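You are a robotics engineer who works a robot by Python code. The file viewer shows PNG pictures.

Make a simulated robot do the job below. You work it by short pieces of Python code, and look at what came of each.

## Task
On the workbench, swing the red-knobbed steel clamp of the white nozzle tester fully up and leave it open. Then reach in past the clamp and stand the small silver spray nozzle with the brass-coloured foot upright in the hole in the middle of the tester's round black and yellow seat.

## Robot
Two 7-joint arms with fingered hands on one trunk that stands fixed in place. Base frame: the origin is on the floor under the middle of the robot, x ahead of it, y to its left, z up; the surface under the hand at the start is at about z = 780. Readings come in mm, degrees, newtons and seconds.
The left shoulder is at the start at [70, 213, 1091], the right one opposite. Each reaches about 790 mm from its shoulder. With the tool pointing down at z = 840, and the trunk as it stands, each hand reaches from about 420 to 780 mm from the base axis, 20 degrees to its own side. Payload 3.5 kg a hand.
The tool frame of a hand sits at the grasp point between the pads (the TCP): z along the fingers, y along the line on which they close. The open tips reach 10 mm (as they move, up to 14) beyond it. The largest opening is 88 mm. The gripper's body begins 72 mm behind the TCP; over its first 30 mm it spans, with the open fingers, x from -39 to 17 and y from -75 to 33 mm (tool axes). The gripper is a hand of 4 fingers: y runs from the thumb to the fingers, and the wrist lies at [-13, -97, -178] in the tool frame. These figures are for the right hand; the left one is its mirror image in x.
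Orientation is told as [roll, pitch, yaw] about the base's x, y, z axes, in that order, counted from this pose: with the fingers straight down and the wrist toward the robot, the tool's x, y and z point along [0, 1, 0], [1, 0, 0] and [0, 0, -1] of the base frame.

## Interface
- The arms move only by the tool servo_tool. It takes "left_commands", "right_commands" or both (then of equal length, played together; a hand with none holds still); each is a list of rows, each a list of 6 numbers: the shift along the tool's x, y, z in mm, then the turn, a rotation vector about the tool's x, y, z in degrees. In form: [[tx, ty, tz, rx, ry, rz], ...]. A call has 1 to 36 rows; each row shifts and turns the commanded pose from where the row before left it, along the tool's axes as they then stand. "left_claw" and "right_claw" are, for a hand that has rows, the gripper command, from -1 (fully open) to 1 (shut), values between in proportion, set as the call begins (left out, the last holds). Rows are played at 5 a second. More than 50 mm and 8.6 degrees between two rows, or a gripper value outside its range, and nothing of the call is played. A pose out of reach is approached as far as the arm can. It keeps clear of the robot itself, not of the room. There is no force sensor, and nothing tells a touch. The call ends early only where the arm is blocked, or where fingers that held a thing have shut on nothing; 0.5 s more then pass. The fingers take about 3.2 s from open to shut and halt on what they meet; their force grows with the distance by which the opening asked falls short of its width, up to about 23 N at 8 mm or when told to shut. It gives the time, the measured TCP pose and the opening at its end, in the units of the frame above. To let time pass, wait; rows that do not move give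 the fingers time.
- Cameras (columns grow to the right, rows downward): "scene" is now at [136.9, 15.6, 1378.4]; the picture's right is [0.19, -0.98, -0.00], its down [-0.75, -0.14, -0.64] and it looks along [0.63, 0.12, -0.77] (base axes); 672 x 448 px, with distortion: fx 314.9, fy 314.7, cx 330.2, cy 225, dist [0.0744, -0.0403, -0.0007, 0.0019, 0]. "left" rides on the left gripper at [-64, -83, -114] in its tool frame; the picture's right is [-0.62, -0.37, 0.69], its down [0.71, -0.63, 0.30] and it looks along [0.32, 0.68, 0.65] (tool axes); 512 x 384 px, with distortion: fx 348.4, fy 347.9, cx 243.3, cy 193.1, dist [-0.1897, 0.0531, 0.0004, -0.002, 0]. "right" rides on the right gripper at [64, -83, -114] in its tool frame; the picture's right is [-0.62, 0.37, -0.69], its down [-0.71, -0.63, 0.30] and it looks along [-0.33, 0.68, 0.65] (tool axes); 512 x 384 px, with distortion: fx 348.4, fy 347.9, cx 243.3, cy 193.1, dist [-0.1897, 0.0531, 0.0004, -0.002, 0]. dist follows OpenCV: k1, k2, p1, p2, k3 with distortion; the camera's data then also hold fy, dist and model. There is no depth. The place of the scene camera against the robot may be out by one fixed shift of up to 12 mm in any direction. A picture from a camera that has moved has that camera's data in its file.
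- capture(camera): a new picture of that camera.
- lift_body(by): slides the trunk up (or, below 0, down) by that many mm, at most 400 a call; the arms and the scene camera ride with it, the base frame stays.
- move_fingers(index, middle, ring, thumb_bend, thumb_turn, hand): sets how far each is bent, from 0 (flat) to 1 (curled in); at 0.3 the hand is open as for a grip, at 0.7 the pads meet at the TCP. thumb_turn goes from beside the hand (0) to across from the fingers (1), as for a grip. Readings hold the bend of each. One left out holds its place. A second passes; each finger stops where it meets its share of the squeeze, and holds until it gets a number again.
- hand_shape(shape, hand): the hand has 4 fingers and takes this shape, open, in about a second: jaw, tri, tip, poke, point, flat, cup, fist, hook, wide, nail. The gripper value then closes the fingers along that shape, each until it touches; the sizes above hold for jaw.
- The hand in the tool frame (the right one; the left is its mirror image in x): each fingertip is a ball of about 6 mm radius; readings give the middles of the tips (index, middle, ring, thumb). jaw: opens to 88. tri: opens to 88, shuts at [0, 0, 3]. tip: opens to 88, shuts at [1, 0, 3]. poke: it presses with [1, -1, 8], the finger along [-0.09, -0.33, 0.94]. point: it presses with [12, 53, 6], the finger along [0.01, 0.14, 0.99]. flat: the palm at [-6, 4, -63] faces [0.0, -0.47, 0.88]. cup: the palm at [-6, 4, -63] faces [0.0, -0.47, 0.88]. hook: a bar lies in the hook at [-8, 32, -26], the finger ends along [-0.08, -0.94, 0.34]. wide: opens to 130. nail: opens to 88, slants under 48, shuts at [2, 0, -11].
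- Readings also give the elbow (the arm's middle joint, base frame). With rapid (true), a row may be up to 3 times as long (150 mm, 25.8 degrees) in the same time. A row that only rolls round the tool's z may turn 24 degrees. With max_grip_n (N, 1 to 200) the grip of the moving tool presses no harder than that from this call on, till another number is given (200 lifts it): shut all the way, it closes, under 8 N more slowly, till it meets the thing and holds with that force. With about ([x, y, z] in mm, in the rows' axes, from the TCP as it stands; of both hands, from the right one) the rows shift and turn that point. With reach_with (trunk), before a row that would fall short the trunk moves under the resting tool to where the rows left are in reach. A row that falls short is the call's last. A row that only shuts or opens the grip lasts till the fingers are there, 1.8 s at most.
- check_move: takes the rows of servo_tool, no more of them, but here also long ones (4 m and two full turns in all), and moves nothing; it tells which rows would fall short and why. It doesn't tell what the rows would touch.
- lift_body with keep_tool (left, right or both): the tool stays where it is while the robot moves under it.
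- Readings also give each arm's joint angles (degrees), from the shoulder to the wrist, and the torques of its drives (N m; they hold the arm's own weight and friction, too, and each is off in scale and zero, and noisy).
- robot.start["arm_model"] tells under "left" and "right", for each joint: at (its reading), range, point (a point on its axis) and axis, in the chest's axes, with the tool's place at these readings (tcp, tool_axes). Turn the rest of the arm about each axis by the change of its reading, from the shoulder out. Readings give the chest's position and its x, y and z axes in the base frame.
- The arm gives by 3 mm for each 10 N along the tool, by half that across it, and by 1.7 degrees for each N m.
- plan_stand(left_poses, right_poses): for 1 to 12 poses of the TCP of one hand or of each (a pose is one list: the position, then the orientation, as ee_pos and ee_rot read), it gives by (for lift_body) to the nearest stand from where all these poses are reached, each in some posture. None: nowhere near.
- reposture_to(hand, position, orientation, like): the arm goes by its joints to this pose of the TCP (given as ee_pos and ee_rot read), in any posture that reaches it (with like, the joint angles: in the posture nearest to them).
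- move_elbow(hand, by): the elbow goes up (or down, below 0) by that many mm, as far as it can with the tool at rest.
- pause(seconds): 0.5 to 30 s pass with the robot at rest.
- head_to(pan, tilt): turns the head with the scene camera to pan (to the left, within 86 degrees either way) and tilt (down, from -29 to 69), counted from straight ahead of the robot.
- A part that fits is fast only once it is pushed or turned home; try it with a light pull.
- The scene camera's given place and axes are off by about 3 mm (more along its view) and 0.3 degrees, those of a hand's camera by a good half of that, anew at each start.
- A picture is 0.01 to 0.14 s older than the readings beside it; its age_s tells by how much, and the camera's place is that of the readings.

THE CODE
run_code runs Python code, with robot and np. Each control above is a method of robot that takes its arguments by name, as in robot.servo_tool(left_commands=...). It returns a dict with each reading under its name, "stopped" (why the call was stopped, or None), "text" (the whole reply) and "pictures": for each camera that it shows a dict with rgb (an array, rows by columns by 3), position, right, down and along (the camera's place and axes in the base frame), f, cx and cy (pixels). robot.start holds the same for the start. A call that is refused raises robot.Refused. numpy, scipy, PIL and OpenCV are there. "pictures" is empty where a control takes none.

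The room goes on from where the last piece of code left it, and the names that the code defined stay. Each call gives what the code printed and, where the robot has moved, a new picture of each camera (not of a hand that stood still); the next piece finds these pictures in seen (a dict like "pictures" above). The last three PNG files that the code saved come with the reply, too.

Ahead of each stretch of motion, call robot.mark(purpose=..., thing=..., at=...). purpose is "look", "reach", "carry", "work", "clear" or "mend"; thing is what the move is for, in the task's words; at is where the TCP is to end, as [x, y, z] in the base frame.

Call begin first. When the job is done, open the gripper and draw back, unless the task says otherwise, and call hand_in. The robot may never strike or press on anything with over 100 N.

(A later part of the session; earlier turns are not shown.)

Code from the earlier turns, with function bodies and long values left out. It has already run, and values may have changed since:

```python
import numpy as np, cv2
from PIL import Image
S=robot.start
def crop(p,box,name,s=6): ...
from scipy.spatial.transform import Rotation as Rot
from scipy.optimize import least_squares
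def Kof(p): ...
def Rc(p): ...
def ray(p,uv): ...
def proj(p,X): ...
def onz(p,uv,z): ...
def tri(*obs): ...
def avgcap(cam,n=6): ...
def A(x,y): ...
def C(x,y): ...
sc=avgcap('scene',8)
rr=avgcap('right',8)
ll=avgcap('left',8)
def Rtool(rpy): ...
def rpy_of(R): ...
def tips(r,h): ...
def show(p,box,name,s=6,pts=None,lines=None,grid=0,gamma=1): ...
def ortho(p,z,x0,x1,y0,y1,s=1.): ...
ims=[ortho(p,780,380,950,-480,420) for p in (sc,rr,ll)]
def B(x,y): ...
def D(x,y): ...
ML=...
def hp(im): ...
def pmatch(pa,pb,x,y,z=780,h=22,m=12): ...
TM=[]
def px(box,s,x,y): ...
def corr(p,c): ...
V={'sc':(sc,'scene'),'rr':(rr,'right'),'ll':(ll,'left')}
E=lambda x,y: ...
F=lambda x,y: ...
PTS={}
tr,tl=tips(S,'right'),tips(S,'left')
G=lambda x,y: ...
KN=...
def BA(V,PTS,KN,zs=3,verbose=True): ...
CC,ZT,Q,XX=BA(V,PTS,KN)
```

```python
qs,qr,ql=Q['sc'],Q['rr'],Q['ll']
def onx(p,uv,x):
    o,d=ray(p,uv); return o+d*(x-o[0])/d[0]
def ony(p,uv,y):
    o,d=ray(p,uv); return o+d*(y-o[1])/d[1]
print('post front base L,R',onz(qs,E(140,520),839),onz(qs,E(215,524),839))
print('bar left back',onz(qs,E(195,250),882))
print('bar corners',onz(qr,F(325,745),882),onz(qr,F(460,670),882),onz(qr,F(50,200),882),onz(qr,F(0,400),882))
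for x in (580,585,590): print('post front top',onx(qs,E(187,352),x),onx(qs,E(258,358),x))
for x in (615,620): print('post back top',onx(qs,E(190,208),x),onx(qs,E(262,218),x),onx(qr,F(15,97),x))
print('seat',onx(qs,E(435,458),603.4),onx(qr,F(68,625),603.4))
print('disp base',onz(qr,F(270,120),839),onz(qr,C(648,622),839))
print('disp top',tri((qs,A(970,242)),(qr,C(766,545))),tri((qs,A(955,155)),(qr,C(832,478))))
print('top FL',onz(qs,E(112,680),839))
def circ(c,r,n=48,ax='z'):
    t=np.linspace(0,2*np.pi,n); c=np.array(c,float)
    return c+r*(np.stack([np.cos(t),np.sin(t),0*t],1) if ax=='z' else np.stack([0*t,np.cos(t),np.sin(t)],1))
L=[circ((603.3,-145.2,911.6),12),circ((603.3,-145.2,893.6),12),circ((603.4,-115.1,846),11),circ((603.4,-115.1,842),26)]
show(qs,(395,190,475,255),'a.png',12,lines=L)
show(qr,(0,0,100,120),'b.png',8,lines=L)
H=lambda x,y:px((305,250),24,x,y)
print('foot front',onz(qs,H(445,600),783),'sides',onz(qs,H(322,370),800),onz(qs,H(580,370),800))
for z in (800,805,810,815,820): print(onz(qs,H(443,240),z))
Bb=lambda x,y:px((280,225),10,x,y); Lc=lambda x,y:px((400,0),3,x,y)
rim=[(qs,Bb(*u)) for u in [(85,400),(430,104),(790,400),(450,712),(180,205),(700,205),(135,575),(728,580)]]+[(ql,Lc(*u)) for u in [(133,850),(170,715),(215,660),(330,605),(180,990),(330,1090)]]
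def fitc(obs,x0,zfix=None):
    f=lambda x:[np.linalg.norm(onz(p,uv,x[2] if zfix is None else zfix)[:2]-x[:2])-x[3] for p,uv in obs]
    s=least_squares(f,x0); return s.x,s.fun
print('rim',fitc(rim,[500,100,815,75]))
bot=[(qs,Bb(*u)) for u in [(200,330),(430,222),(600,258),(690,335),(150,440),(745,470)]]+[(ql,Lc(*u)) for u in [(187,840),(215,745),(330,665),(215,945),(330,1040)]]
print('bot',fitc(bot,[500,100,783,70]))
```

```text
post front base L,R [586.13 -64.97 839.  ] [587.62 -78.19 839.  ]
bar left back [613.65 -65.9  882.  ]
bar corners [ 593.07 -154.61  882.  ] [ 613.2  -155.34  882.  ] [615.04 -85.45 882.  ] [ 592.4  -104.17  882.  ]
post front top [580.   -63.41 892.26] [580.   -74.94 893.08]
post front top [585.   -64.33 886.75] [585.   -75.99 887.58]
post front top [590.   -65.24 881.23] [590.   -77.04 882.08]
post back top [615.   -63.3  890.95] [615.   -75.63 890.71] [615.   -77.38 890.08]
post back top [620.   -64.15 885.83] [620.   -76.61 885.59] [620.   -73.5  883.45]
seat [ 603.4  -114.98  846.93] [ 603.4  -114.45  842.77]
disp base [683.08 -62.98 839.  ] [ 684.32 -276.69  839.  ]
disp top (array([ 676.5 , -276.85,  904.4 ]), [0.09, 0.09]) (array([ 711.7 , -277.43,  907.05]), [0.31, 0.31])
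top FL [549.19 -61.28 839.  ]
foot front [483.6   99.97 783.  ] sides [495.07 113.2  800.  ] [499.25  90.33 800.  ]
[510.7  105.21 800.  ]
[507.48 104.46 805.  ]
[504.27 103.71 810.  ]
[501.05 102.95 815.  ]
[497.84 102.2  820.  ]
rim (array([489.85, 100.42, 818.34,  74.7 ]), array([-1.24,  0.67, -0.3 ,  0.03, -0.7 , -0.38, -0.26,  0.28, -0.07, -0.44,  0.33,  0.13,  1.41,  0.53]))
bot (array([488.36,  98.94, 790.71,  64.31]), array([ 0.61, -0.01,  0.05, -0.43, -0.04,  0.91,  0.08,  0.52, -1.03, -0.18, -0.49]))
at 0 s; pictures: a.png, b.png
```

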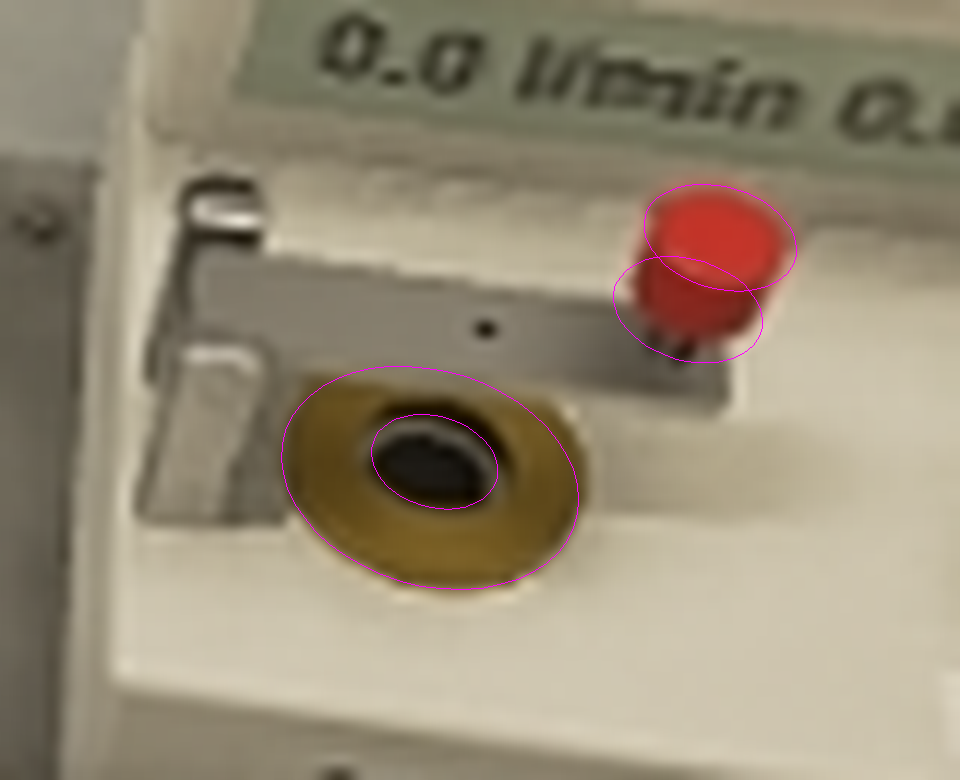

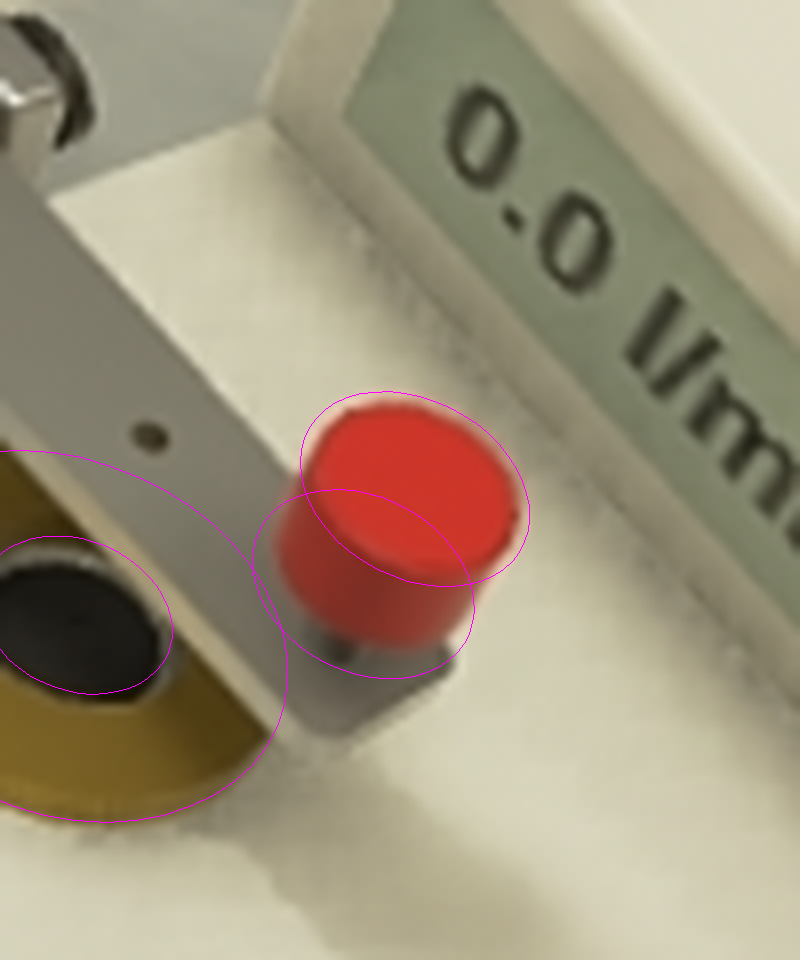

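```python
from scipy.spatial.transform import Slerp
from scipy.interpolate import CubicSpline
def rows_of(p0,R0_,poses):
    rows=[];p,R=np.array(p0,float),R0_
    for q,Rq in poses:
        rows.append([float(v) for v in np.r_[R.T@(q-p),Rot.from_matrix(R.T@Rq).as_rotvec(degrees=True)]]); p,R=np.array(q,float),Rq
    return rows
HG=np.array([603.3,-70.3,880.]); KB=np.array([603.3,-145.2,904.5])
def Rx(a): return Rot.from_euler('x',a,degrees=True).as_matrix()
def knob_at(th): return HG+Rx(-th)@(KB-HG)
p0,Rr0=np.array(S['right_ee_pos']),Rtool(S['right_ee_rot'])
for r0,r1 in [(45,-35),(60,-35),(70,-40)]:
    poses=[(KB-50*Rtool([r0,0,0])[:,2],Rtool([r0,0,0]))]+[(knob_at(t),Rtool([r0+(r1-r0)*t/110,0,0])) for t in range(0,111,10)]
    poses+=[(np.array([560,20,990.]),Rtool([-20,0,0])),(np.array([494,102,880.]),Rtool([0,0,0])),(np.array([494,102,803.]),Rtool([0,0,0])),(np.array([494,102,880.]),Rtool([0,0,0])),(np.array([520,-115,900.]),Rtool([0,0,0])),(np.array([603,-115,862.]),Rtool([0,0,0]))]
    r=robot.check_move(right_commands=rows_of(p0,Rr0,poses)); print(r0,r1,r['text'])
print(r.keys())
```

```text
45 -35 right hand would fall short: row 9, 13, 14, 15, 16 (row 9: the arm would meet the robot's body; short by 3.0 mm and 2.0 degrees; another posture of the arm reaches the last pose; with reach_with the robot looks for a place from which the rows are in reach)
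right fingertips at the last pose, as now bent (base frame): [[653.0, -110.0, 860.0], [654.0, -124.0, 859.0], [654.0, -138.0, 862.0], [554.0, -114.0, 861.0]]
60 -35 right hand would fall short: row 10, 13, 14, 15, 16 (row 10: the arm would meet the robot's body; short by 4.0 mm and 3.0 degrees; another posture of the arm reaches the last pose; with reach_with the robot looks for a place from which the rows are in reach)
right fingertips at the last pose, as now bent (base frame): [[653.0, -110.0, 860.0], [654.0, -124.0, 859.0], [654.0, -138.0, 862.0], [554.0, -115.0, 861.0]]
70 -40 right hand would fall short: row 10, 13, 14, 15, 16 (row 10: the arm would meet the robot's body; short by 5.0 mm and 4.0 degrees; another posture of the arm reaches the last pose; with reach_with the robot looks for a place from which the rows are in reach)
right fingertips at the last pose, as now bent (base frame): [[653.0, -110.0, 861.0], [654.0, -124.0, 860.0], [654.0, -138.0, 863.0], [554.0, -115.0, 861.0]]
dict_keys(['stopped', 'text', 'right hand would fall short', 'right fingertips at the last pose, as now bent (base frame)', 'pictures'])
at 0 s; pictures: scene
```

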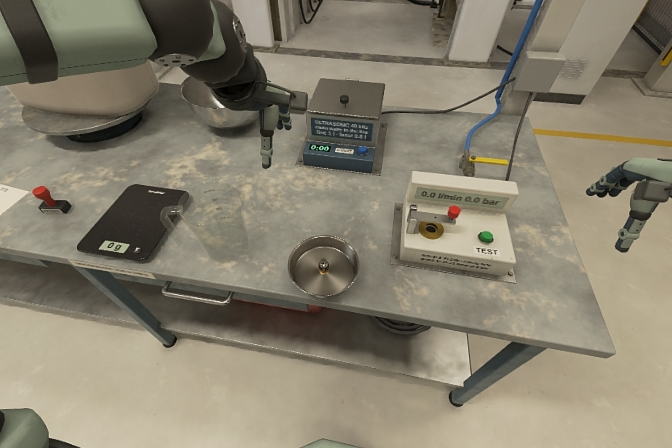

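```python
pl0,Rl0=np.array(S['left_ee_pos']),Rtool(S['left_ee_rot'])
def chk(h,poses,st=None):
    st=st or S
    r=robot.check_move(**{h+'_commands':rows_of(st[h+'_ee_pos'],Rtool(st[h+'_ee_rot']),poses)}); return r['text'].split('\n')[0]
for h in ('right','left'):
  for r0,r1 in [(70,10),(60,0),(60,-15),(60,-30),(30,-40),(20,-60),(0,-70),(20,-90)]:
    poses=[(KB-50*Rtool([r0,0,0])[:,2],Rtool([r0,0,0]))]+[(knob_at(t),Rtool([r0+(r1-r0)*t/110,0,0])) for t in range(0,111,5)]
    print(h,r0,r1,chk(h,poses))
for h,yaws in (('left',[(0,0),(-20,-20),(-20,-40),(0,20),(-45,-45),(-60,-90)]),('right',[(0,0),(20,20),(40,20),(40,0),(60,30)])):
  for y0,y1 in yaws:
    poses=[(np.array(p,float),Rtool([0,0,y])) for p,y in [((494,102,880),y0),((494,102,803),y0),((494,102,880),y0),((540,-115,900),y1),((603,-115,890),y1),((603,-115,862),y1)]]
    print(h,y0,y1,chk(h,poses))
```

```text
right 70 10 every row is in reach
right 60 0 every row is in reach
right 60 -15 right hand would fall short: row 21 (row 21: the arm would meet the robot's body; short by 5.0 mm and 3.0 degrees; another posture of the arm reaches the last pose; with reach_with the robot looks for a place from which the rows are in reach)
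right 60 -30 every row is in reach
right 30 -40 right hand would fall short: row 14, 23, 24 (row 14: the arm would meet the robot's body; short by 3.0 mm and 2.0 degrees; another posture of the arm reaches the last pose; with reach_with the robot looks for a place from which the rows are in reach)
right 20 -60 right hand would fall short: row 11, 19, 20, 21, 22, 23, 24 (row 11: the arm would meet the robot's body; short by 6.0 mm and 4.0 degrees; another posture of the arm reaches the last pose; with reach_with the robot looks for a place from which the rows are in reach)
right 0 -70 right hand would fall short: row 7, 16, 17, 18, 19, 20, 21, 22, 23, 24 (row 7: the arm would meet the robot's body; short by 4.0 mm and 2.0 degrees; another posture of the arm reaches the last pose; with reach_with the robot looks for a place from which the rows are in reach)
right 20 -90 right hand would fall short: row 15, 16, 17, 18, 19, 20, 21, 22, 23, 24 (row 15: the arm would meet the robot's body; short by 4.0 mm and 3.0 degrees; the last pose is in reach with the trunk moved by -50.0 mm; with reach_with the robot looks for a place from which the rows are in reach)
left 70 10 left hand would fall short: row 1, 2, 3, 4, 5, 6, 7, 8, 9, 10, 11, 12, 13, 14, 15, 16, 17, 18, 19, 20, 21 (row 1: the arm would meet the robot's body; short by 250.0 mm and 43.0 degrees; another posture of the arm reaches the last pose; with reach_with the robot looks for a place from which the rows are in reach)
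left 60 0 left hand would fall short: row 1, 2, 3, 4, 5, 6, 7, 8, 9, 10, 11, 12, 13, 14, 15, 16, 17, 18, 19 (row 1: the arm would meet the robot's body; short by 223.0 mm and 34.0 degrees; another posture of the arm reaches the last pose; with reach_with the robot looks for a place from which the rows are in reach)
left 60 -15 left hand would fall short: row 1, 2, 3, 4, 5, 6, 7, 8, 9, 10, 11, 12, 13, 14, 15, 16 (row 1: the arm would meet the robot's body; short by 223.0 mm and 34.0 degrees; another posture of the arm reaches the last pose; with reach_with the robot looks for a place from which the rows are in reach)
left 60 -30 left hand would fall short: row 1, 2, 3, 4, 5, 6, 7, 8, 9, 10, 11, 12, 13, 14, 15 (row 1: the arm would meet the robot's body; short by 223.0 mm and 34.0 degrees; another posture of the arm reaches the last pose; with reach_with the robot looks for a place from which the rows are in reach)
left 30 -40 left hand would fall short: row 1, 2, 3, 4, 5, 6, 7, 8, 9, 10, 11 (row 1: the arm would meet the robot's body; short by 154.0 mm and 12.0 degrees; another posture of the arm reaches the last pose; with reach_with the robot looks for a place from which the rows are in reach)
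left 20 -60 left hand would fall short: row 1, 2, 3, 4, 5, 6, 7, 8 (row 1: the arm would meet the robot's body; short by 128.0 mm and 7.0 degrees; another posture of the arm reaches the last pose; with reach_with the robot looks for a place from which the rows are in reach)
left 0 -70 left hand would fall short: row 1 (row 1: the arm would meet the robot's body; short by 46.0 mm and 0.0 degrees; another posture of the arm reaches the last pose; with reach_with the robot looks for a place from which the rows are in reach)
left 20 -90 left hand would fall short: row 1, 2, 3, 4, 5, 6 (row 1: the arm would meet the robot's body; short by 128.0 mm and 7.0 degrees; another posture of the arm reaches the last pose; with reach_with the robot looks for a place from which the rows are in reach)
left 0 0 left hand would fall short: row 5 (row 5: the arm would meet the robot's body; short by 11.0 mm and 0.0 degrees; another posture of the arm reaches the last pose; with reach_with the robot looks for a place from which the rows are in reach)
left -20 -20 every row is in reach
left -20 -40 every row is in reach
left 0 20 left hand would fall short: row 4, 5, 6 (row 4: the arm would meet the robot's body; short by 23.0 mm and 2.0 degrees; another posture of the arm reaches the last pose; with reach_with the robot looks for a place from which the rows are in reach)
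left -45 -45 every row is in reach
left -60 -90 every row is in reach
right 0 0 right hand would fall short: row 1 (row 1: the arm would meet the robot's body; short by 60.0 mm and 0.0 degrees; another posture of the arm reaches the last pose; with reach_with the robot looks for a place from which the rows are in reach)
right 20 20 every row is in reach
right 40 20 every row is in reach
right 40 0 every row is in reach
right 60 30 every row is in reach
at 0 s; pictures: scene
```

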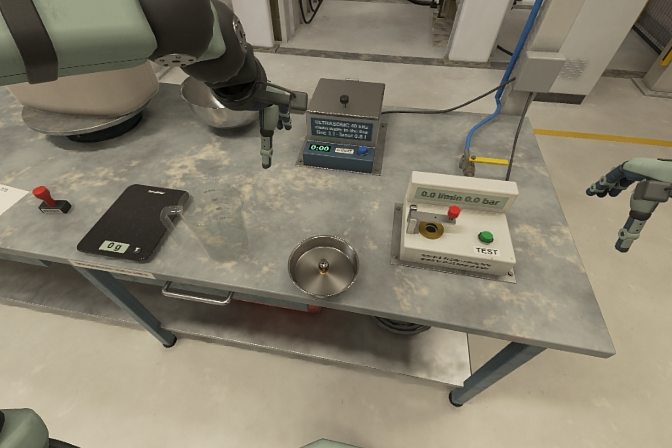

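```python
AM=S['arm_model']
def fk(h,q,chest=None):
    m=AM[h]; R=np.eye(3); t=np.zeros(3); pts=[]
    for i in range(7):
        a=np.array(m['axis'][i]); a/=np.linalg.norm(a); p=np.array(m['point'][i]); pts.append(R@p+t)
        Ri=Rot.from_rotvec(a*(q[i]-m['at'][i]),degrees=True).as_matrix(); t=t+R@(p-Ri@p); R=R@Ri
    c=np.array(S['chest position'] if chest is None else chest); Ca=np.array(S['chest axes']).T
    return c+Ca@(R@np.array(m['tcp'])+t),Ca@R@np.array(m['tool_axes']).T,c+np.array(pts)@Ca.T
def ik(h,p,R,q0,fix=None,chest=None):
    lo,hi=np.array(AM[h]['range']).T
    def f(q):
        a,b,_=fk(h,q,chest); r=np.r_[a-p,5*Rot.from_matrix(b.T@R).as_rotvec(degrees=True),.002*(q-q0)]
        return r if fix is None else np.r_[r,q[fix[0]]-fix[1]]
    s=least_squares(f,np.clip(q0,lo+.01,hi-.01),bounds=(lo,hi)); return s.x,np.linalg.norm(s.fun[:6])
q0=np.array(S['right_joint angles'])
for nm,p,e in [('k0',knob_at(0),[55,0,0]),('k70',knob_at(70),[0,0,0]),('k110',knob_at(110),[-30,0,0]),('k110b',knob_at(110),[-10,0,0]),('dish',[494,102,803],[0,0,30]),('seat',[603,-115,862],[0,0,10])]:
    print(nm)
    for j2 in (-20,-10,0,10,20,30,45):
        q,er=ik('right',np.array(p,float),Rtool(e),q0,(1,j2))
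        if er<1: print('  ',q,fk('right',q)[2][3])
```

```text
k0
   [107.07  -7.71 -48.26  77.1  -84.    31.19  36.91] [ 358.34 -194.95 1158.08]
   [113.05   0.   -33.19  80.24 -74.46  19.65  30.37] [ 351.38 -229.01 1183.09]
   [117.69  10.   -17.74  83.65 -62.34   8.72  22.04] [ 339.14 -273.1  1199.72]
   [119.81  20.    -4.17  86.41 -49.85   0.71  13.5 ] [ 324.68 -316.07 1202.25]
   [119.58  30.     9.46  88.62 -36.41  -5.12   4.46] [ 308.76 -356.59 1192.28]
   [112.29  45.    35.62  90.75 -12.72 -10.33 -11.1 ] [ 283.36 -409.89 1151.64]
k70
   [143.43 -20.     2.53  90.21  -3.24 -15.22  20.76] [ 258.56 -111.09 1294.98]
   [141.66 -10.    16.02  89.9   13.42 -14.54  10.29] [ 271.62 -154.11 1299.42]
   [136.96  -0.    30.81  88.45  30.95 -11.3   -0.82] [ 289.98 -198.39 1288.49]
   [127.68  10.    50.54  85.31  50.78  -3.65 -13.64] [ 314.72 -242.44 1255.2 ]
   [104.98  17.85  90.79  77.79  79.21  19.09 -32.04] [ 350.19 -276.07 1164.98]
k110
   [111.65 -20.    59.71  45.47  83.03   5.2  -37.62] [ 325.63  -88.82 1175.3 ]
k110b
   [135.96 -20.    23.06  79.28  29.14 -20.13   7.61] [ 279.65 -101.65 1267.84]
   [128.18 -10.    41.66  75.08  50.77 -11.73  -7.78] [ 309.62 -143.05 1250.34]
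   [109.63  -0.01  77.64  65.1   78.83  14.26 -29.2 ] [ 350.44 -184.91 1182.99]
dish
   [122.61 -20.    33.96  93.53  17.75   9.73  -4.68] [ 312.31  -97.13 1216.01]
   [113.91 -10.    47.39  92.36  31.66  13.7  -16.57] [ 340.66 -141.02 1188.13]
   [ 99.12  -0.    67.94  89.94  48.85  22.78 -32.45] [ 363.48 -186.4  1125.76]
seat
   [129.59 -20.   -11.12  92.42 -17.81   1.53  11.43] [ 303.65 -117.53 1245.9 ]
   [130.49 -10.     1.64  92.93  -4.96   0.12   2.08] [ 310.07 -161.15 1256.43]
   [129.1   -0.    14.11  92.86   8.09   0.31  -7.36] [ 317.09 -206.16 1254.13]
   [125.21  10.    27.86  92.16  21.72   2.3  -17.32] [ 324.5  -251.13 1237.78]
   [117.46  20.    45.59  90.6   36.82   6.92 -28.64] [ 332.04 -294.69 1202.92]
   [ 95.18  29.99  84.63  86.27  60.89  21.58 -47.93] [ 339.48 -335.7  1111.37]
at 0 s; pictures: none, as the robot has not moved
```

```python
ST=dict(S); CMD={'right':(np.array(S['right_ee_pos']),Rtool(S['right_ee_rot'])),'left':(np.array(S['left_ee_pos']),Rtool(S['left_ee_rot']))}
def ease(n):
    t=np.arange(1,n+1)/n; return .5-.5*np.cos(np.pi*t)
def path(h,wps,n):
    ps=[CMD[h][0]]+[np.array(w[0],float) for w in wps]; Rs=[CMD[h][1]]+[w[1] if np.shape(w[1])==(3,3) else Rtool(w[1]) for w in wps]
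    d=np.r_[0,np.cumsum([max(np.linalg.norm(b-a),1e-3) for a,b in zip(ps,ps[1:])])]; d/=d[-1]
    cs=CubicSpline(d,ps,bc_type='natural'); sl=Slerp(d,Rot.from_matrix(Rs))
    return [(cs(s),sl(min(s,1)).as_matrix()) for s in ease(n)]
def rep(r,h='right'):
    global ST; ST=r
    print('t',r['t'],'stopped',r['stopped'])
    for k in ('ee_pos','ee_rot','gripper_width','fingertips','bend','joint angles','joint torques','elbow'): print(' ',k,r[h+'_'+k])
    print('  chest',r['chest position'],'cmd',CMD[h][0],rpy_of(CMD[h][1]))
def play(h,poses,claw=None,**kw):
    a={h+'_commands':rows_of(*CMD[h],poses)}
    if claw is not None: a[h+'_claw']=claw
    r=robot.servo_tool(**a,**kw); CMD[h]=poses[-1]; rep(r,h); return r
def chk2(h,poses): return robot.check_move(**{h+'_commands':rows_of(*CMD[h],poses)})['text'].split('\n')[0]
Rg=Rtool([55,0,0]); pre=KB-50*Rg[:,2]
ps=path('right',[(pre,Rg)],12); c=chk2('right',ps); print(c)
if c.startswith('every'):
    robot.mark(purpose='reach',thing='red knob of the steel clamp',at=[float(v) for v in KB-5*Rg[:,2]])
    r=robot.hand_shape(shape='tip',hand='right'); rep(r)
    r=play('right',ps,claw=0.0); print(r['text'])
```

```text
every row is in reach
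t 0.9 stopped None
  ee_pos [493.6, -298.0, 1046.5]
  ee_rot [-0.1, 0.1, 0.1]
  gripper_width 88.1
  fingertips [[1.8, 49.4, 2.5], [-7.1, -2.6, -35.2], [-21.0, -5.8, -43.7], [0.0, -50.3, 1.9]]
  bend [0.31, 0.9, 0.93, 0.33, 0.97]
  joint angles [169.8, 5.0, -17.5, 115.0, -9.9, -18.0, -12.5]
  joint torques [8.54, -2.25, 0.59, -5.61, -0.28, 0.4, 0.12]
  elbow [151.0, -248.7, 1375.9]
  chest [3.2, -0.3, 1089.7] cmd [ 493.5 -297.8 1046.2] [-0.1  0.1  0.1]
t 4.3 stopped None
  ee_pos [604.2, -185.2, 932.0]
  ee_rot [55.2, -0.3, -0.1]
  gripper_width 44.0
  fingertips [[-0.7, 27.7, 3.2], [-7.6, -4.0, -40.3], [-21.3, -6.2, -46.7], [0.7, -28.9, 1.1]]
  bend [0.5, 0.93, 0.95, 0.5, 1.0]
  joint angles [124.5, 35.7, 8.2, 88.1, -35.3, -12.1, 3.5]
  joint torques [13.45, -2.78, 3.83, -3.71, -1.09, 0.26, 0.07]
  elbow [284.7, -381.2, 1204.6]
  chest [4.4, -0.8, 1089.3] cmd [ 603.3  -186.16  933.18] [55.  0. -0.]
t: 4.3
left_ee_pos: [532.3, 179.9, 1079.8]
left_ee_rot: [0.0, 0.1, 0.0]
left_gripper_width: 87.5
left_shape: jaw
left_bend: [0.3, 0.3, 0.3, 0.3, 0.97]
left_fingertips: [[-5.8, 49.6, 1.7], [8.7, 49.9, 3.2], [23.0, 50.0, 0.0], [-0.2, -50.6, 0.8]]
left_joint angles: [158.0, 23.7, 36.2, 103.7, 45.4, -18.8, -16.2]
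left_joint torques: [11.64, -3.03, 3.36, -4.46, -0.31, 0.45, 0.12]
left_elbow: [192.7, 315.5, 1341.6]
right_ee_pos: [604.2, -185.2, 932.0]
right_ee_rot: [55.2, -0.3, -0.1]
right_gripper_width: 44.0
right_shape: tip
right_bend: [0.5, 0.93, 0.95, 0.5, 1.0]
right_fingertips: [[-0.7, 27.7, 3.2], [-7.6, -4.0, -40.3], [-21.3, -6.2, -46.7], [0.7, -28.9, 1.1]]
right_joint angles: [124.5, 35.7, 8.2, 88.1, -35.3, -12.1, 3.5]
right_joint torques: [13.45, -2.78, 3.83, -3.71, -1.09, 0.26, 0.07]
right_elbow: [284.7, -381.2, 1204.6]
right joints allow a turn about the tool's z of: [130.0, -50.0]
trunk travel left (down, up): [-654.0, 186.0]
chest position: [4.4, -0.8, 1089.3]
chest axes: [[1.0, 0.0, -0.0033], [0.0, 1.0, 0.0005], [0.0033, -0.0005, 1.0]]
head pan, tilt: [10.7, 50.0]
at 4 s; pictures: scene, right
```

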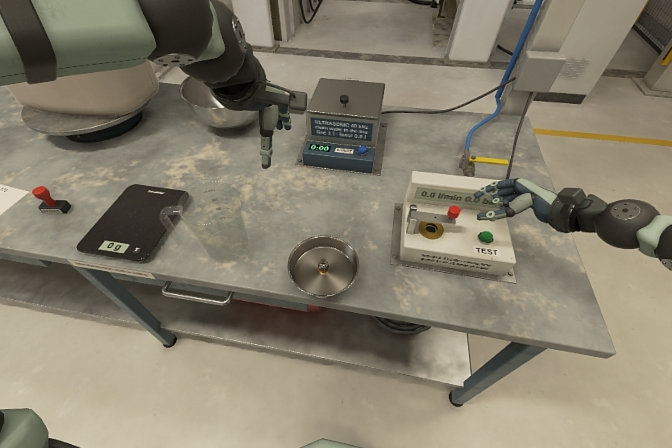

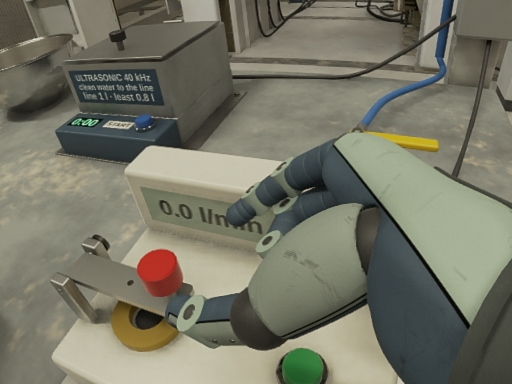

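```python
r1=avgcap('right',6); S1=dict(ST)
q1=corr(r1,CC['right'])
L=[circ((603.3,-145.2,911.6),10.5),circ((603.3,-145.2,897),10.5),circ((603.4,-115.1,846),11),circ((603.4,-115.1,842),26),np.array([HG-[25,0,0],HG+[25,0,0]])]
show(q1,(40,220,220,365),'a.png',6,lines=L,pts=np.r_[tips(ST,'right'),[XX['barhole']]])
show(q1,(40,220,200,365),'b.png',7,grid=10,gamma=.75)
show(q1,(40,10,260,180),'c.png',5,grid=20,gamma=.8)
```

```text
at 4 s; pictures: a.png, b.png, c.png
```

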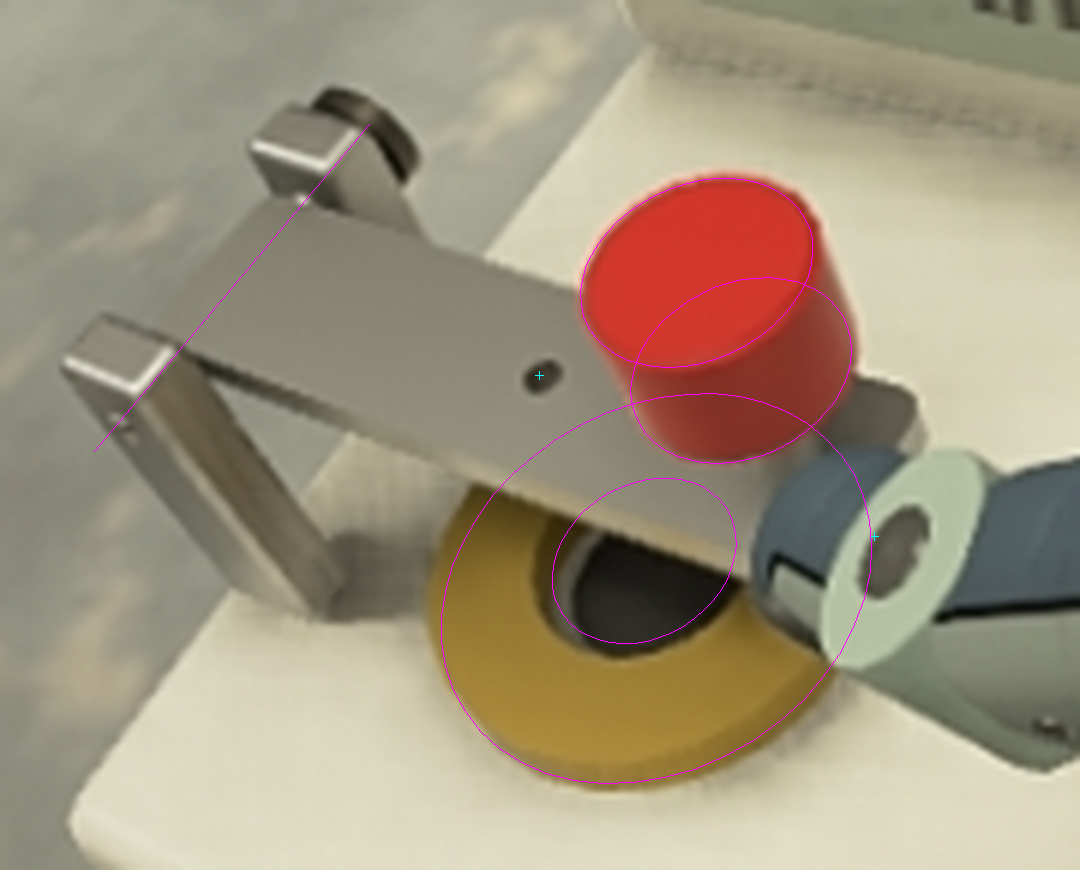

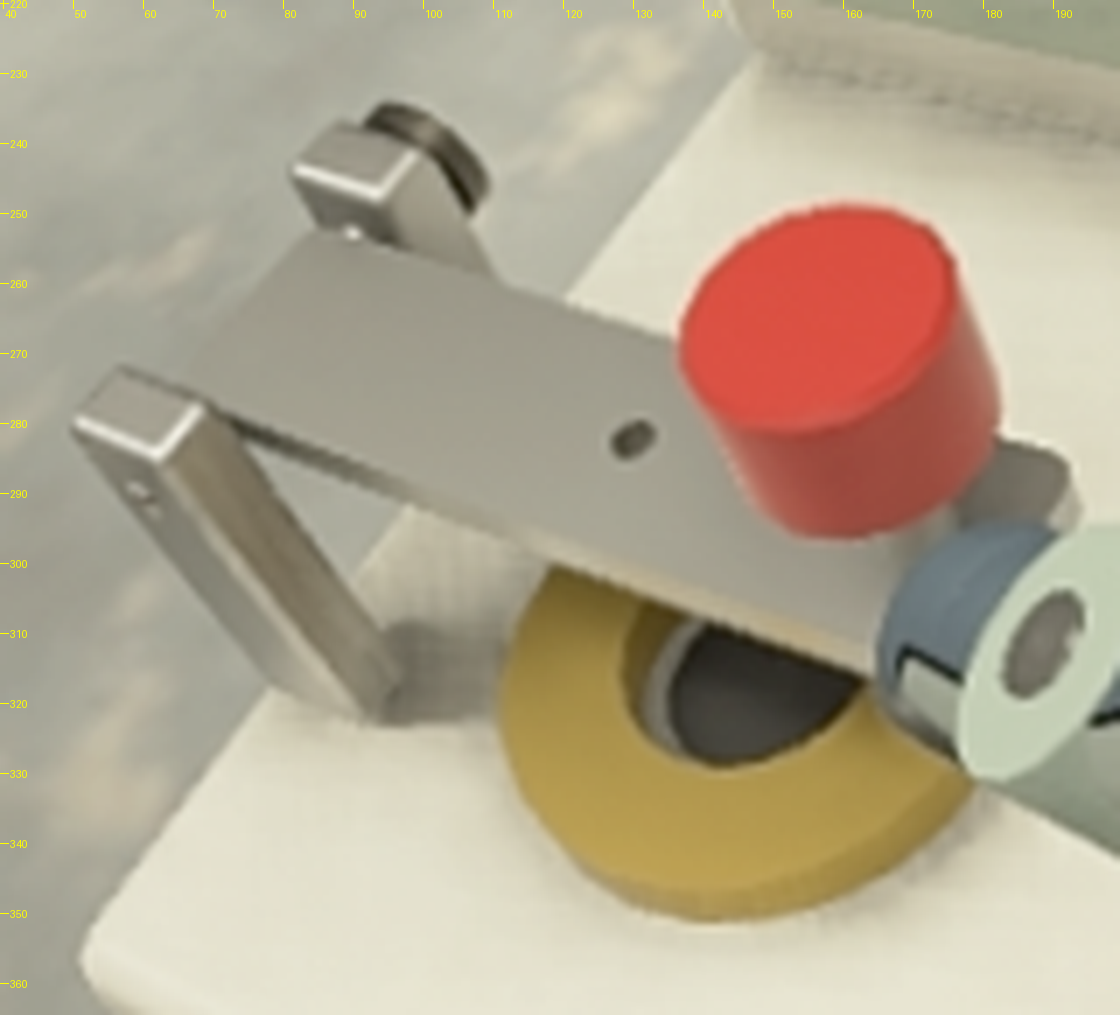

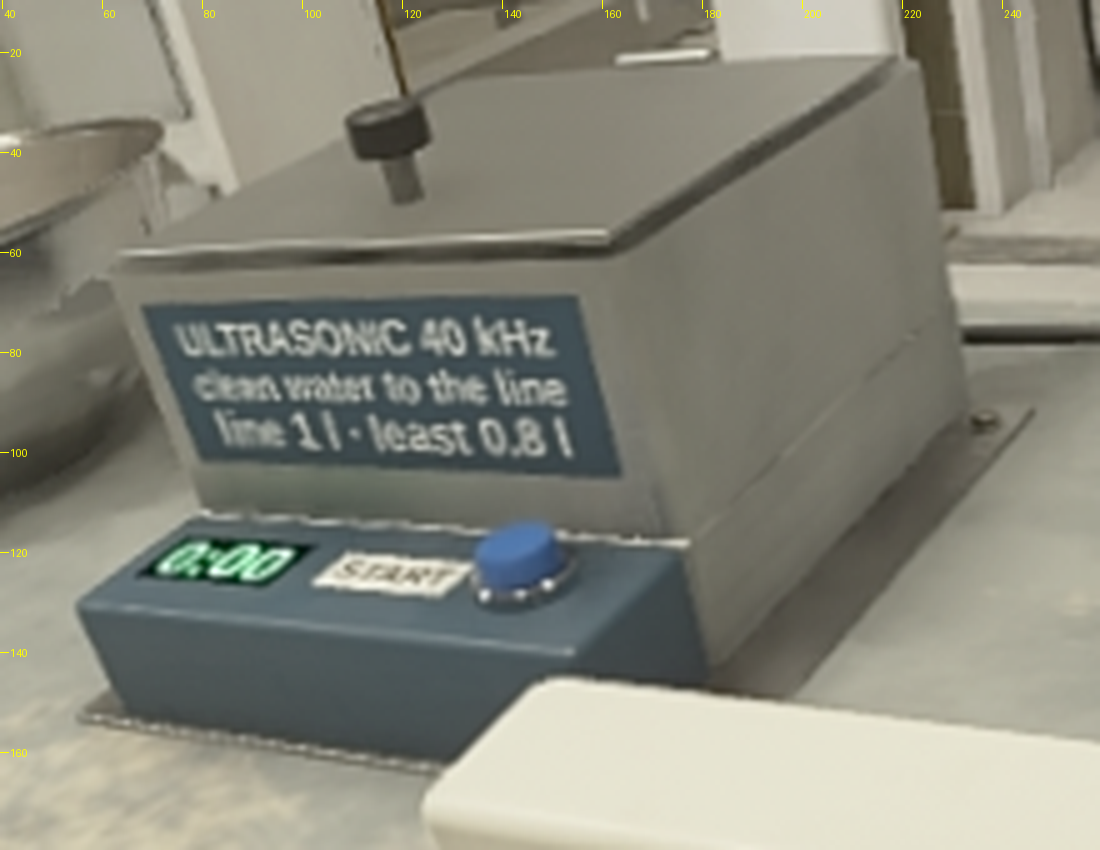

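```python
V['r1']=(r1,'right')
I=lambda x,y:px((40,220),7,x,y); J=lambda x,y:px((40,10),5,x,y)
PTS['knob'].append(('r1',I(817,315))); PTS['barhole'].append(('r1',I(632,439)))
for i,uv in [(0,(386,111)),(1,(516,541)),(2,(141,305)),(3,(199,462)),(4,(577,295)),(5,(622,478)),(8,(392,576)),(9,(227,561))]: PTS['us%d'%i].append(('r1',J(*uv)))
PTS['postB']=[('rr',F(15,97)),('r1',I(380,192))]
CC,ZT,Q,XX=BA(V,PTS,KN); q1=Q['r1']
print('pin',onx(q1,I(144,497),582),onx(q1,I(144,497),583),onx(q1,I(352,233),615))
print('post F corners',[onz(q1,I(*u),XX['postB'][2]) for u in [(76,421),(158,455),(197,407),(120,367)]])
print('post B corners',[onz(q1,I(*u),XX['postB'][2]) for u in [(295,170),(380,192),(415,150)]])
print('post base',onx(q1,I(372,722),583))
inner=[(q1,I(*u)) for u in [(637,600),(622,650),(625,695),(645,738),(680,760),(725,768),(780,755),(830,720),(862,682)]]
outer=[(q1,I(*u)) for u in [(550,565),(512,635),(498,710),(510,785),(560,852),(620,883),(700,892),(800,868),(880,818),(935,760)]]
for z in (843,845,847): print(z,fitc(inner,[603,-115,z,12],z),fitc(outer,[603,-115,z,26],z)[0])
```

```text
cost 10.93684111176416 z 780.0649544533532 {'scene': array([-1.78, -1.88, -0.16, -0.18, -0.01,  0.22]), 'right': array([1.74, 0.33, 0.61, 0.03, 0.18, 0.09]), 'left': array([ 0.18, -0.12, -1.04, -0.07, -0.02, -0.1 ])}
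us0 [928.64 128.65 947.07] [2.57 1.09 1.37]
us1 [858.11  63.95 844.68] [2.22 1.03 1.62]
us2 [887.69 213.2  904.62] [2.57 1.35 1.62]
us3 [887.98 213.99 850.69] [2.67 1.46 1.9 ]
us4 [887.81  44.66 904.76] [2.23 0.93 1.36]
us5 [887.45  44.89 850.99] [2.32 0.99 1.57]
us6 [842.06 240.05 791.72] [10.87  3.68 10.48]
us7 [849.54  18.25 783.86] [6.3  1.49 6.1 ]
us8 [858.36 114.46 830.8 ] [2.28 1.09 1.72]
us9 [859.39 184.39 830.53] [2.41 1.28 1.86]
us10 [1119.5   233.39  898.83] [30.24  6.01 13.93]
knob [ 603.71 -145.26  911.34] [1.31 0.77 1.27]
barhole [ 603.84 -115.17  881.92] [1.29 0.79 1.38]
green [ 596.67 -224.94  856.35] [1.83 0.88 2.35]
plateFR [ 539.12 -299.54  783.35] [1.65 1.33 3.01]
boltFR [ 558.49 -289.43  787.42] [1.77 1.27 3.04]
topFR [ 550.53 -277.77  836.63] [1.68 1.16 2.67]
postB [617.87 -75.48 886.47] [1.52 1.27 1.75]
pin [582.   -72.69 881.72] [583.  -69.9 879. ] [615.   -71.71 882.07]
post F corners [array([584.37, -64.24, 886.47]), array([584.4 , -75.49, 886.47]), array([590.11, -75.38, 886.47]), array([590.98, -63.95, 886.47])]
post B corners [array([617.29, -64.21, 886.47]), array([617.82, -75.53, 886.47]), array([623.61, -75.43, 886.47])]
post base [583.   -80.21 844.68]
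843 (array([ 605.87, -112.05,  844.02,   13.8 ]), array([ 0.51, -0.27, -0.5 , -0.  ,  0.13,  0.32,  0.2 , -0.21, -0.17])) [ 604.22 -111.77  841.01   25.57]
845 (array([ 605.04, -113.33,  845.93,   13.66]), array([ 0.5 , -0.27, -0.5 , -0.  ,  0.12,  0.31,  0.2 , -0.2 , -0.17])) [ 603.41 -113.05 -199.95   25.32]
847 (array([ 604.21, -114.61,  847.  ,   13.53]), array([ 0.5 , -0.27, -0.49, -0.  ,  0.12,  0.31,  0.2 , -0.2 , -0.16])) [ 602.59 -114.34  847.     25.07]
at 4 s; pictures: none, as the robot has not moved
```

```python
HG=np.array([603.8,-69.9,880.]); KB=np.array([603.8,-145.2,904.])
PO=np.array([0.2,-0.5,2.0]); BIAS=np.array([0.5,0.5,-0.8])
def kpose(th):
    R=Rtool([55-th*0.58,0,0]); return (knob_at(th)-R@PO-BIAS,R)
ps=path('right',[kpose(0)],6)
print(chk2('right',ps+[kpose(t) for t in range(5,126,5)]))
r=play('right',ps)
r=play('right',[ps[-1]]*2,claw=1.0,max_grip_n=10)
p=corr(r['pictures']['right'],CC['right']) if 'right' in r['pictures'] else corr(avgcap('right',2),CC['right'])
show(p,(80,200,280,384),'a.png',5,pts=tips(ST,'right'),lines=[circ(KB+[0,0,7.4],11),circ(KB-[0,0,7.4],11)])
print(tips(ST,'right'))
```

```text
every row is in reach
t 5.9 stopped None
  ee_pos [605.1, -146.8, 905.5]
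  ee_rot [55.2, -0.2, -0.1]
  gripper_width 44.0
  fingertips [[-0.7, 27.7, 3.2], [-7.6, -4.0, -40.3], [-21.3, -6.2, -46.7], [0.7, -28.9, 1.1]]
  bend [0.5, 0.93, 0.95, 0.5, 1.0]
  joint angles [119.8, 31.8, 11.2, 89.5, -34.7, -5.5, 2.8]
  joint torques [13.79, -2.46, 3.9, -3.73, -1.23, 0.35, 0.08]
  elbow [305.1, -365.2, 1193.3]
  chest [4.4, -0.6, 1089.3] cmd [ 603.8  -147.45  905.78] [55.  0. -0.]
t 8.2 stopped None
  ee_pos [604.2, -146.0, 905.6]
  ee_rot [55.2, -0.2, -0.2]
  gripper_width 17.2
  fingertips [[1.5, 13.8, 3.1], [-7.1, -2.8, -46.2], [-20.8, -6.6, -51.3], [0.2, -14.8, 1.8]]
  bend [0.62, 0.98, 0.99, 0.62, 1.0]
  joint angles [119.8, 31.8, 11.2, 89.6, -34.6, -5.4, 2.8]
  joint torques [14.06, -2.23, 4.02, -3.31, -1.37, 0.08, 0.08]
  elbow [305.1, -365.2, 1193.3]
  chest [4.8, -0.6, 1089.3] cmd [ 603.8  -147.45  905.78] [55.  0. -0.]
[[ 618.01 -142.65  905.11]
 [ 601.18 -187.98  926.13]
 [ 597.37 -199.97  917.77]
 [ 589.41 -144.36  904.69]]
at 8 s; pictures: scene, right, a.png
```

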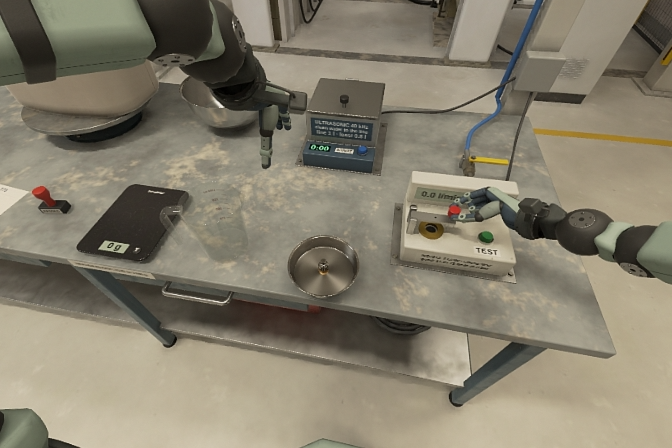

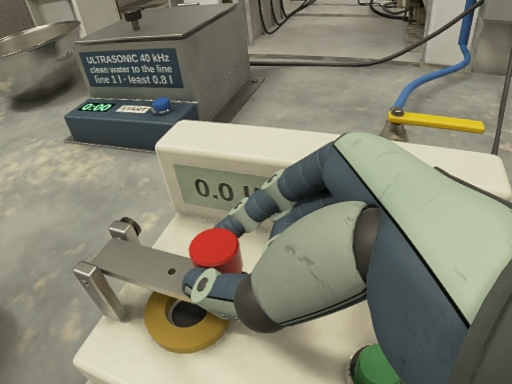

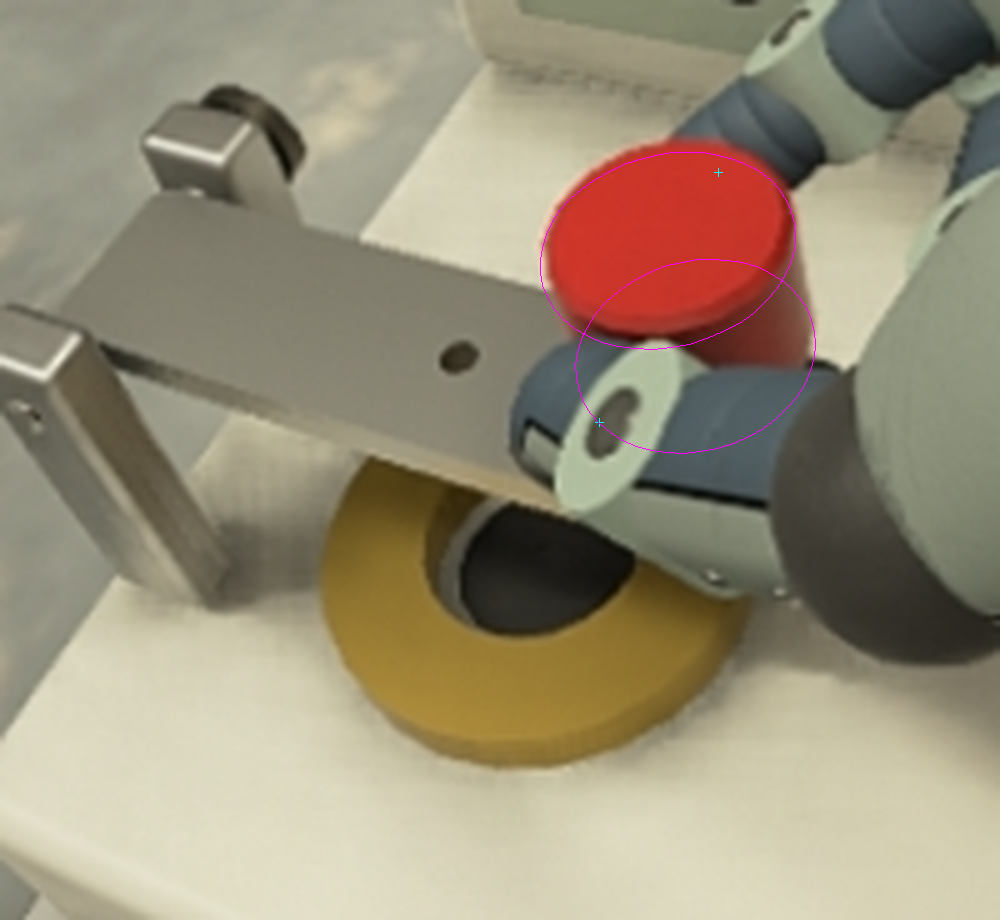

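```python
r2=avgcap('right',4)
def clampL(th):
    T=lambda P:HG+(np.array(P,float)-HG)@Rx(-th).T
    return [T(circ(KB+[0,0,7.6],10.5)),T(circ(KB-[0,0,7.2],10.5)),T([[593,-66,882],[593,-155,882],[614.6,-155,882],[614.6,-66,882],[593,-66,882]]),T(circ((603.8,-115.2,882),2))]
robot.mark(purpose='work',thing='red-knobbed steel clamp',at=[float(v) for v in kpose(105)[0]])
r=play('right',[kpose(t) for t in 86*ease(18)])
r3=avgcap('right',3); p=corr(r3,CC['right']); s3=avgcap('scene',3)
show(p,(60,120,400,384),'a.png',3,pts=tips(ST,'right'),lines=clampL(86))
show(corr(s3,CC['scene']),(370,150,490,255),'b.png',8,lines=clampL(86))
print(tips(ST,'right'),knob_at(86))
```

```text
t 10.0 stopped stopped in row 7 (right hand): the held thing left the tool; the commanded pose is now the measured one
  ee_pos [603.1, -126.5, 937.6]
  ee_rot [39.5, 0.1, -0.1]
  gripper_width 0.0
  fingertips [[0.6, 7.4, 3.7], [-6.9, -3.7, -39.8], [-20.7, -5.7, -47.6], [-0.3, -8.3, 3.8]]
  bend [0.66, 0.93, 0.95, 0.7, 1.0]
  joint angles [133.4, 20.7, 8.4, 95.9, -20.5, -3.9, 5.9]
  joint torques [13.33, -1.73, 3.02, -4.91, -0.86, 0.3, 0.18]
  elbow [290.4, -315.1, 1256.3]
  chest [2.7, 0.4, 1089.6] cmd [603.8  -52.09 959.56] [5.12 0.   0.  ]
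[[ 610.5  -123.7   935.11]
 [ 599.39 -157.13  963.93]
 [ 597.36 -172.74  961.17]
 [ 594.8  -124.3   934.49]] [603.8  -51.21 956.79]
at 10 s; pictures: scene, right, a.png, b.png
```

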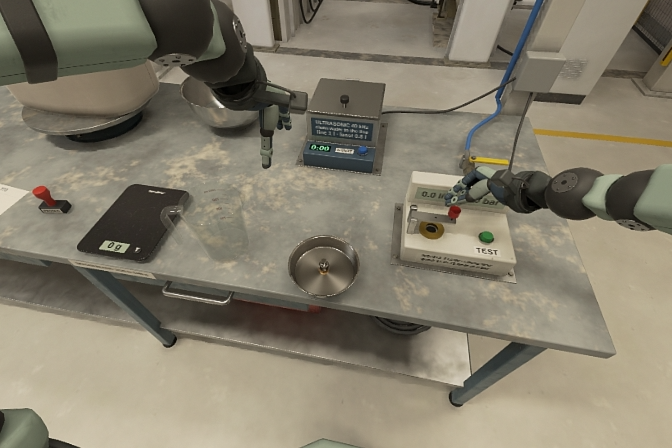

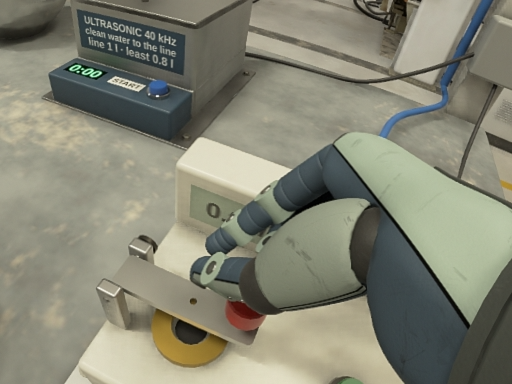

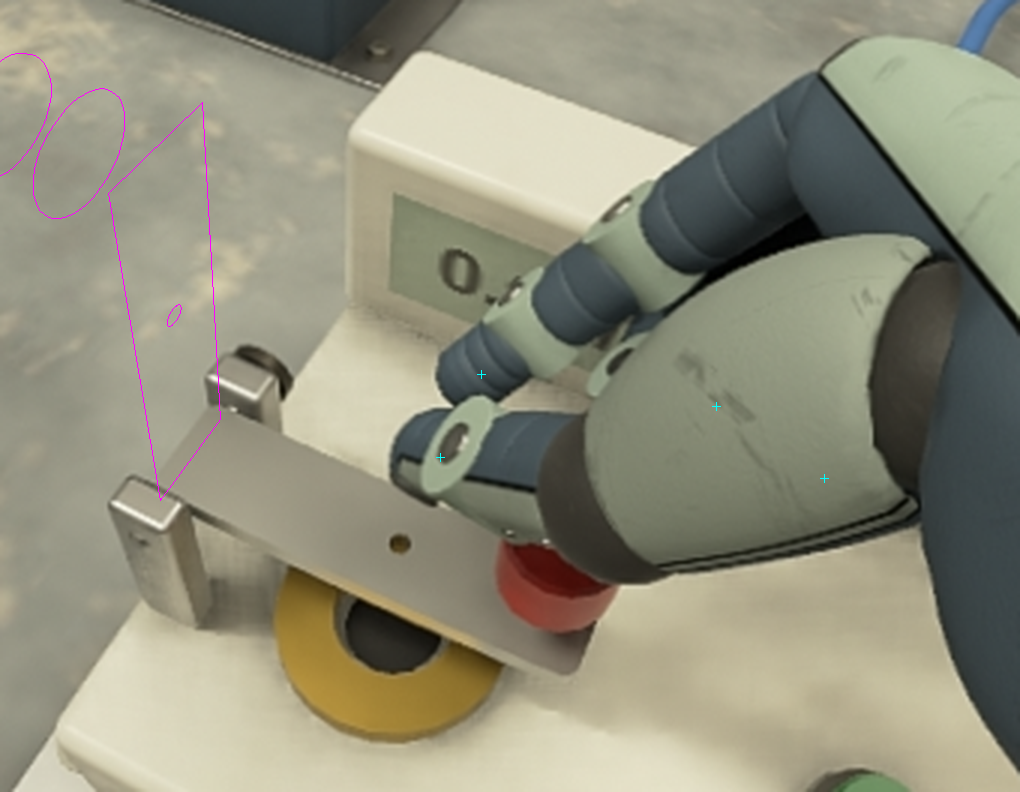

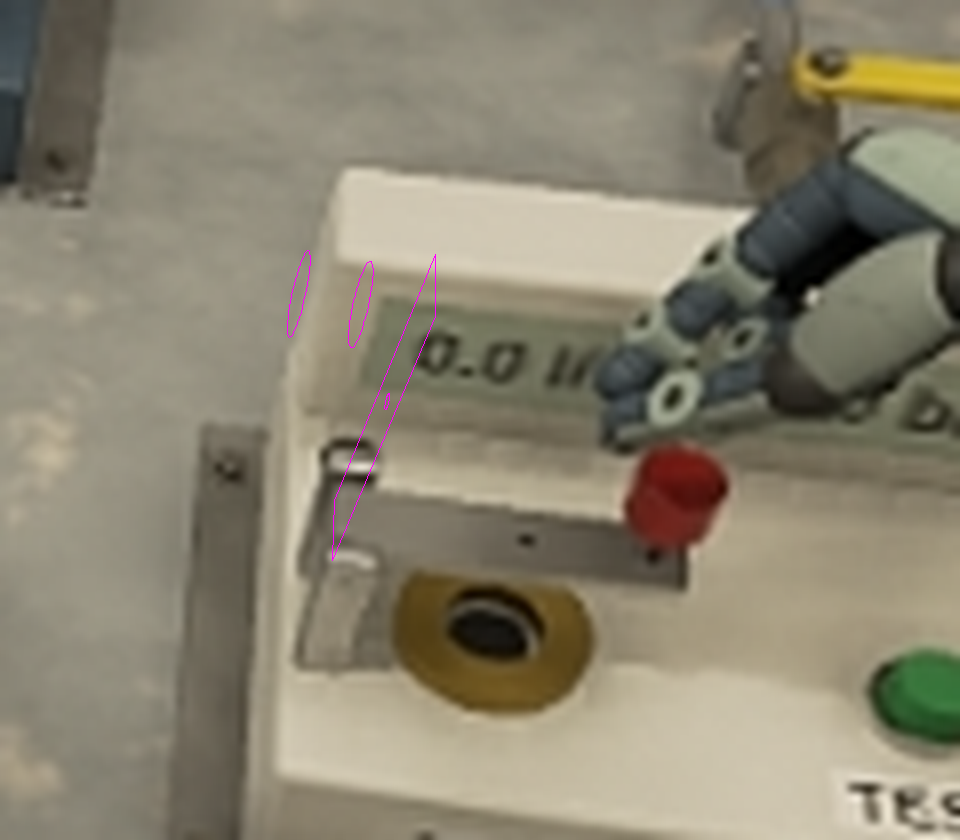

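```python
CMD['right']=(np.array(ST['right_ee_pos']),Rtool(ST['right_ee_rot']))
def postL():
    return [np.array([[x0,-64.1,886.5],[x0,-75.5,886.5],[x0+6,-75.5,886.5],[x0+6,-64.1,886.5],[x0,-64.1,886.5]]) for x0 in (584.3,617.6)]
seatL=[circ((603.8,-115.1,847),12.8),circ((603.8,-115.1,847),25.5)]
show(corr(r2,CC['right']),(60,200,260,384),'a.png',5,lines=clampL(0)+postL()+seatL)
show(corr(r3,CC['right']),(85,220,285,384),'b.png',5,lines=clampL(0)+postL()+seatL)
show(corr(r3,CC['right']),(170,170,320,350),'c.png',6,gamma=.7,pts=tips(ST,'right'))
```

```text
at 10 s; pictures: a.png, b.png, c.png
```

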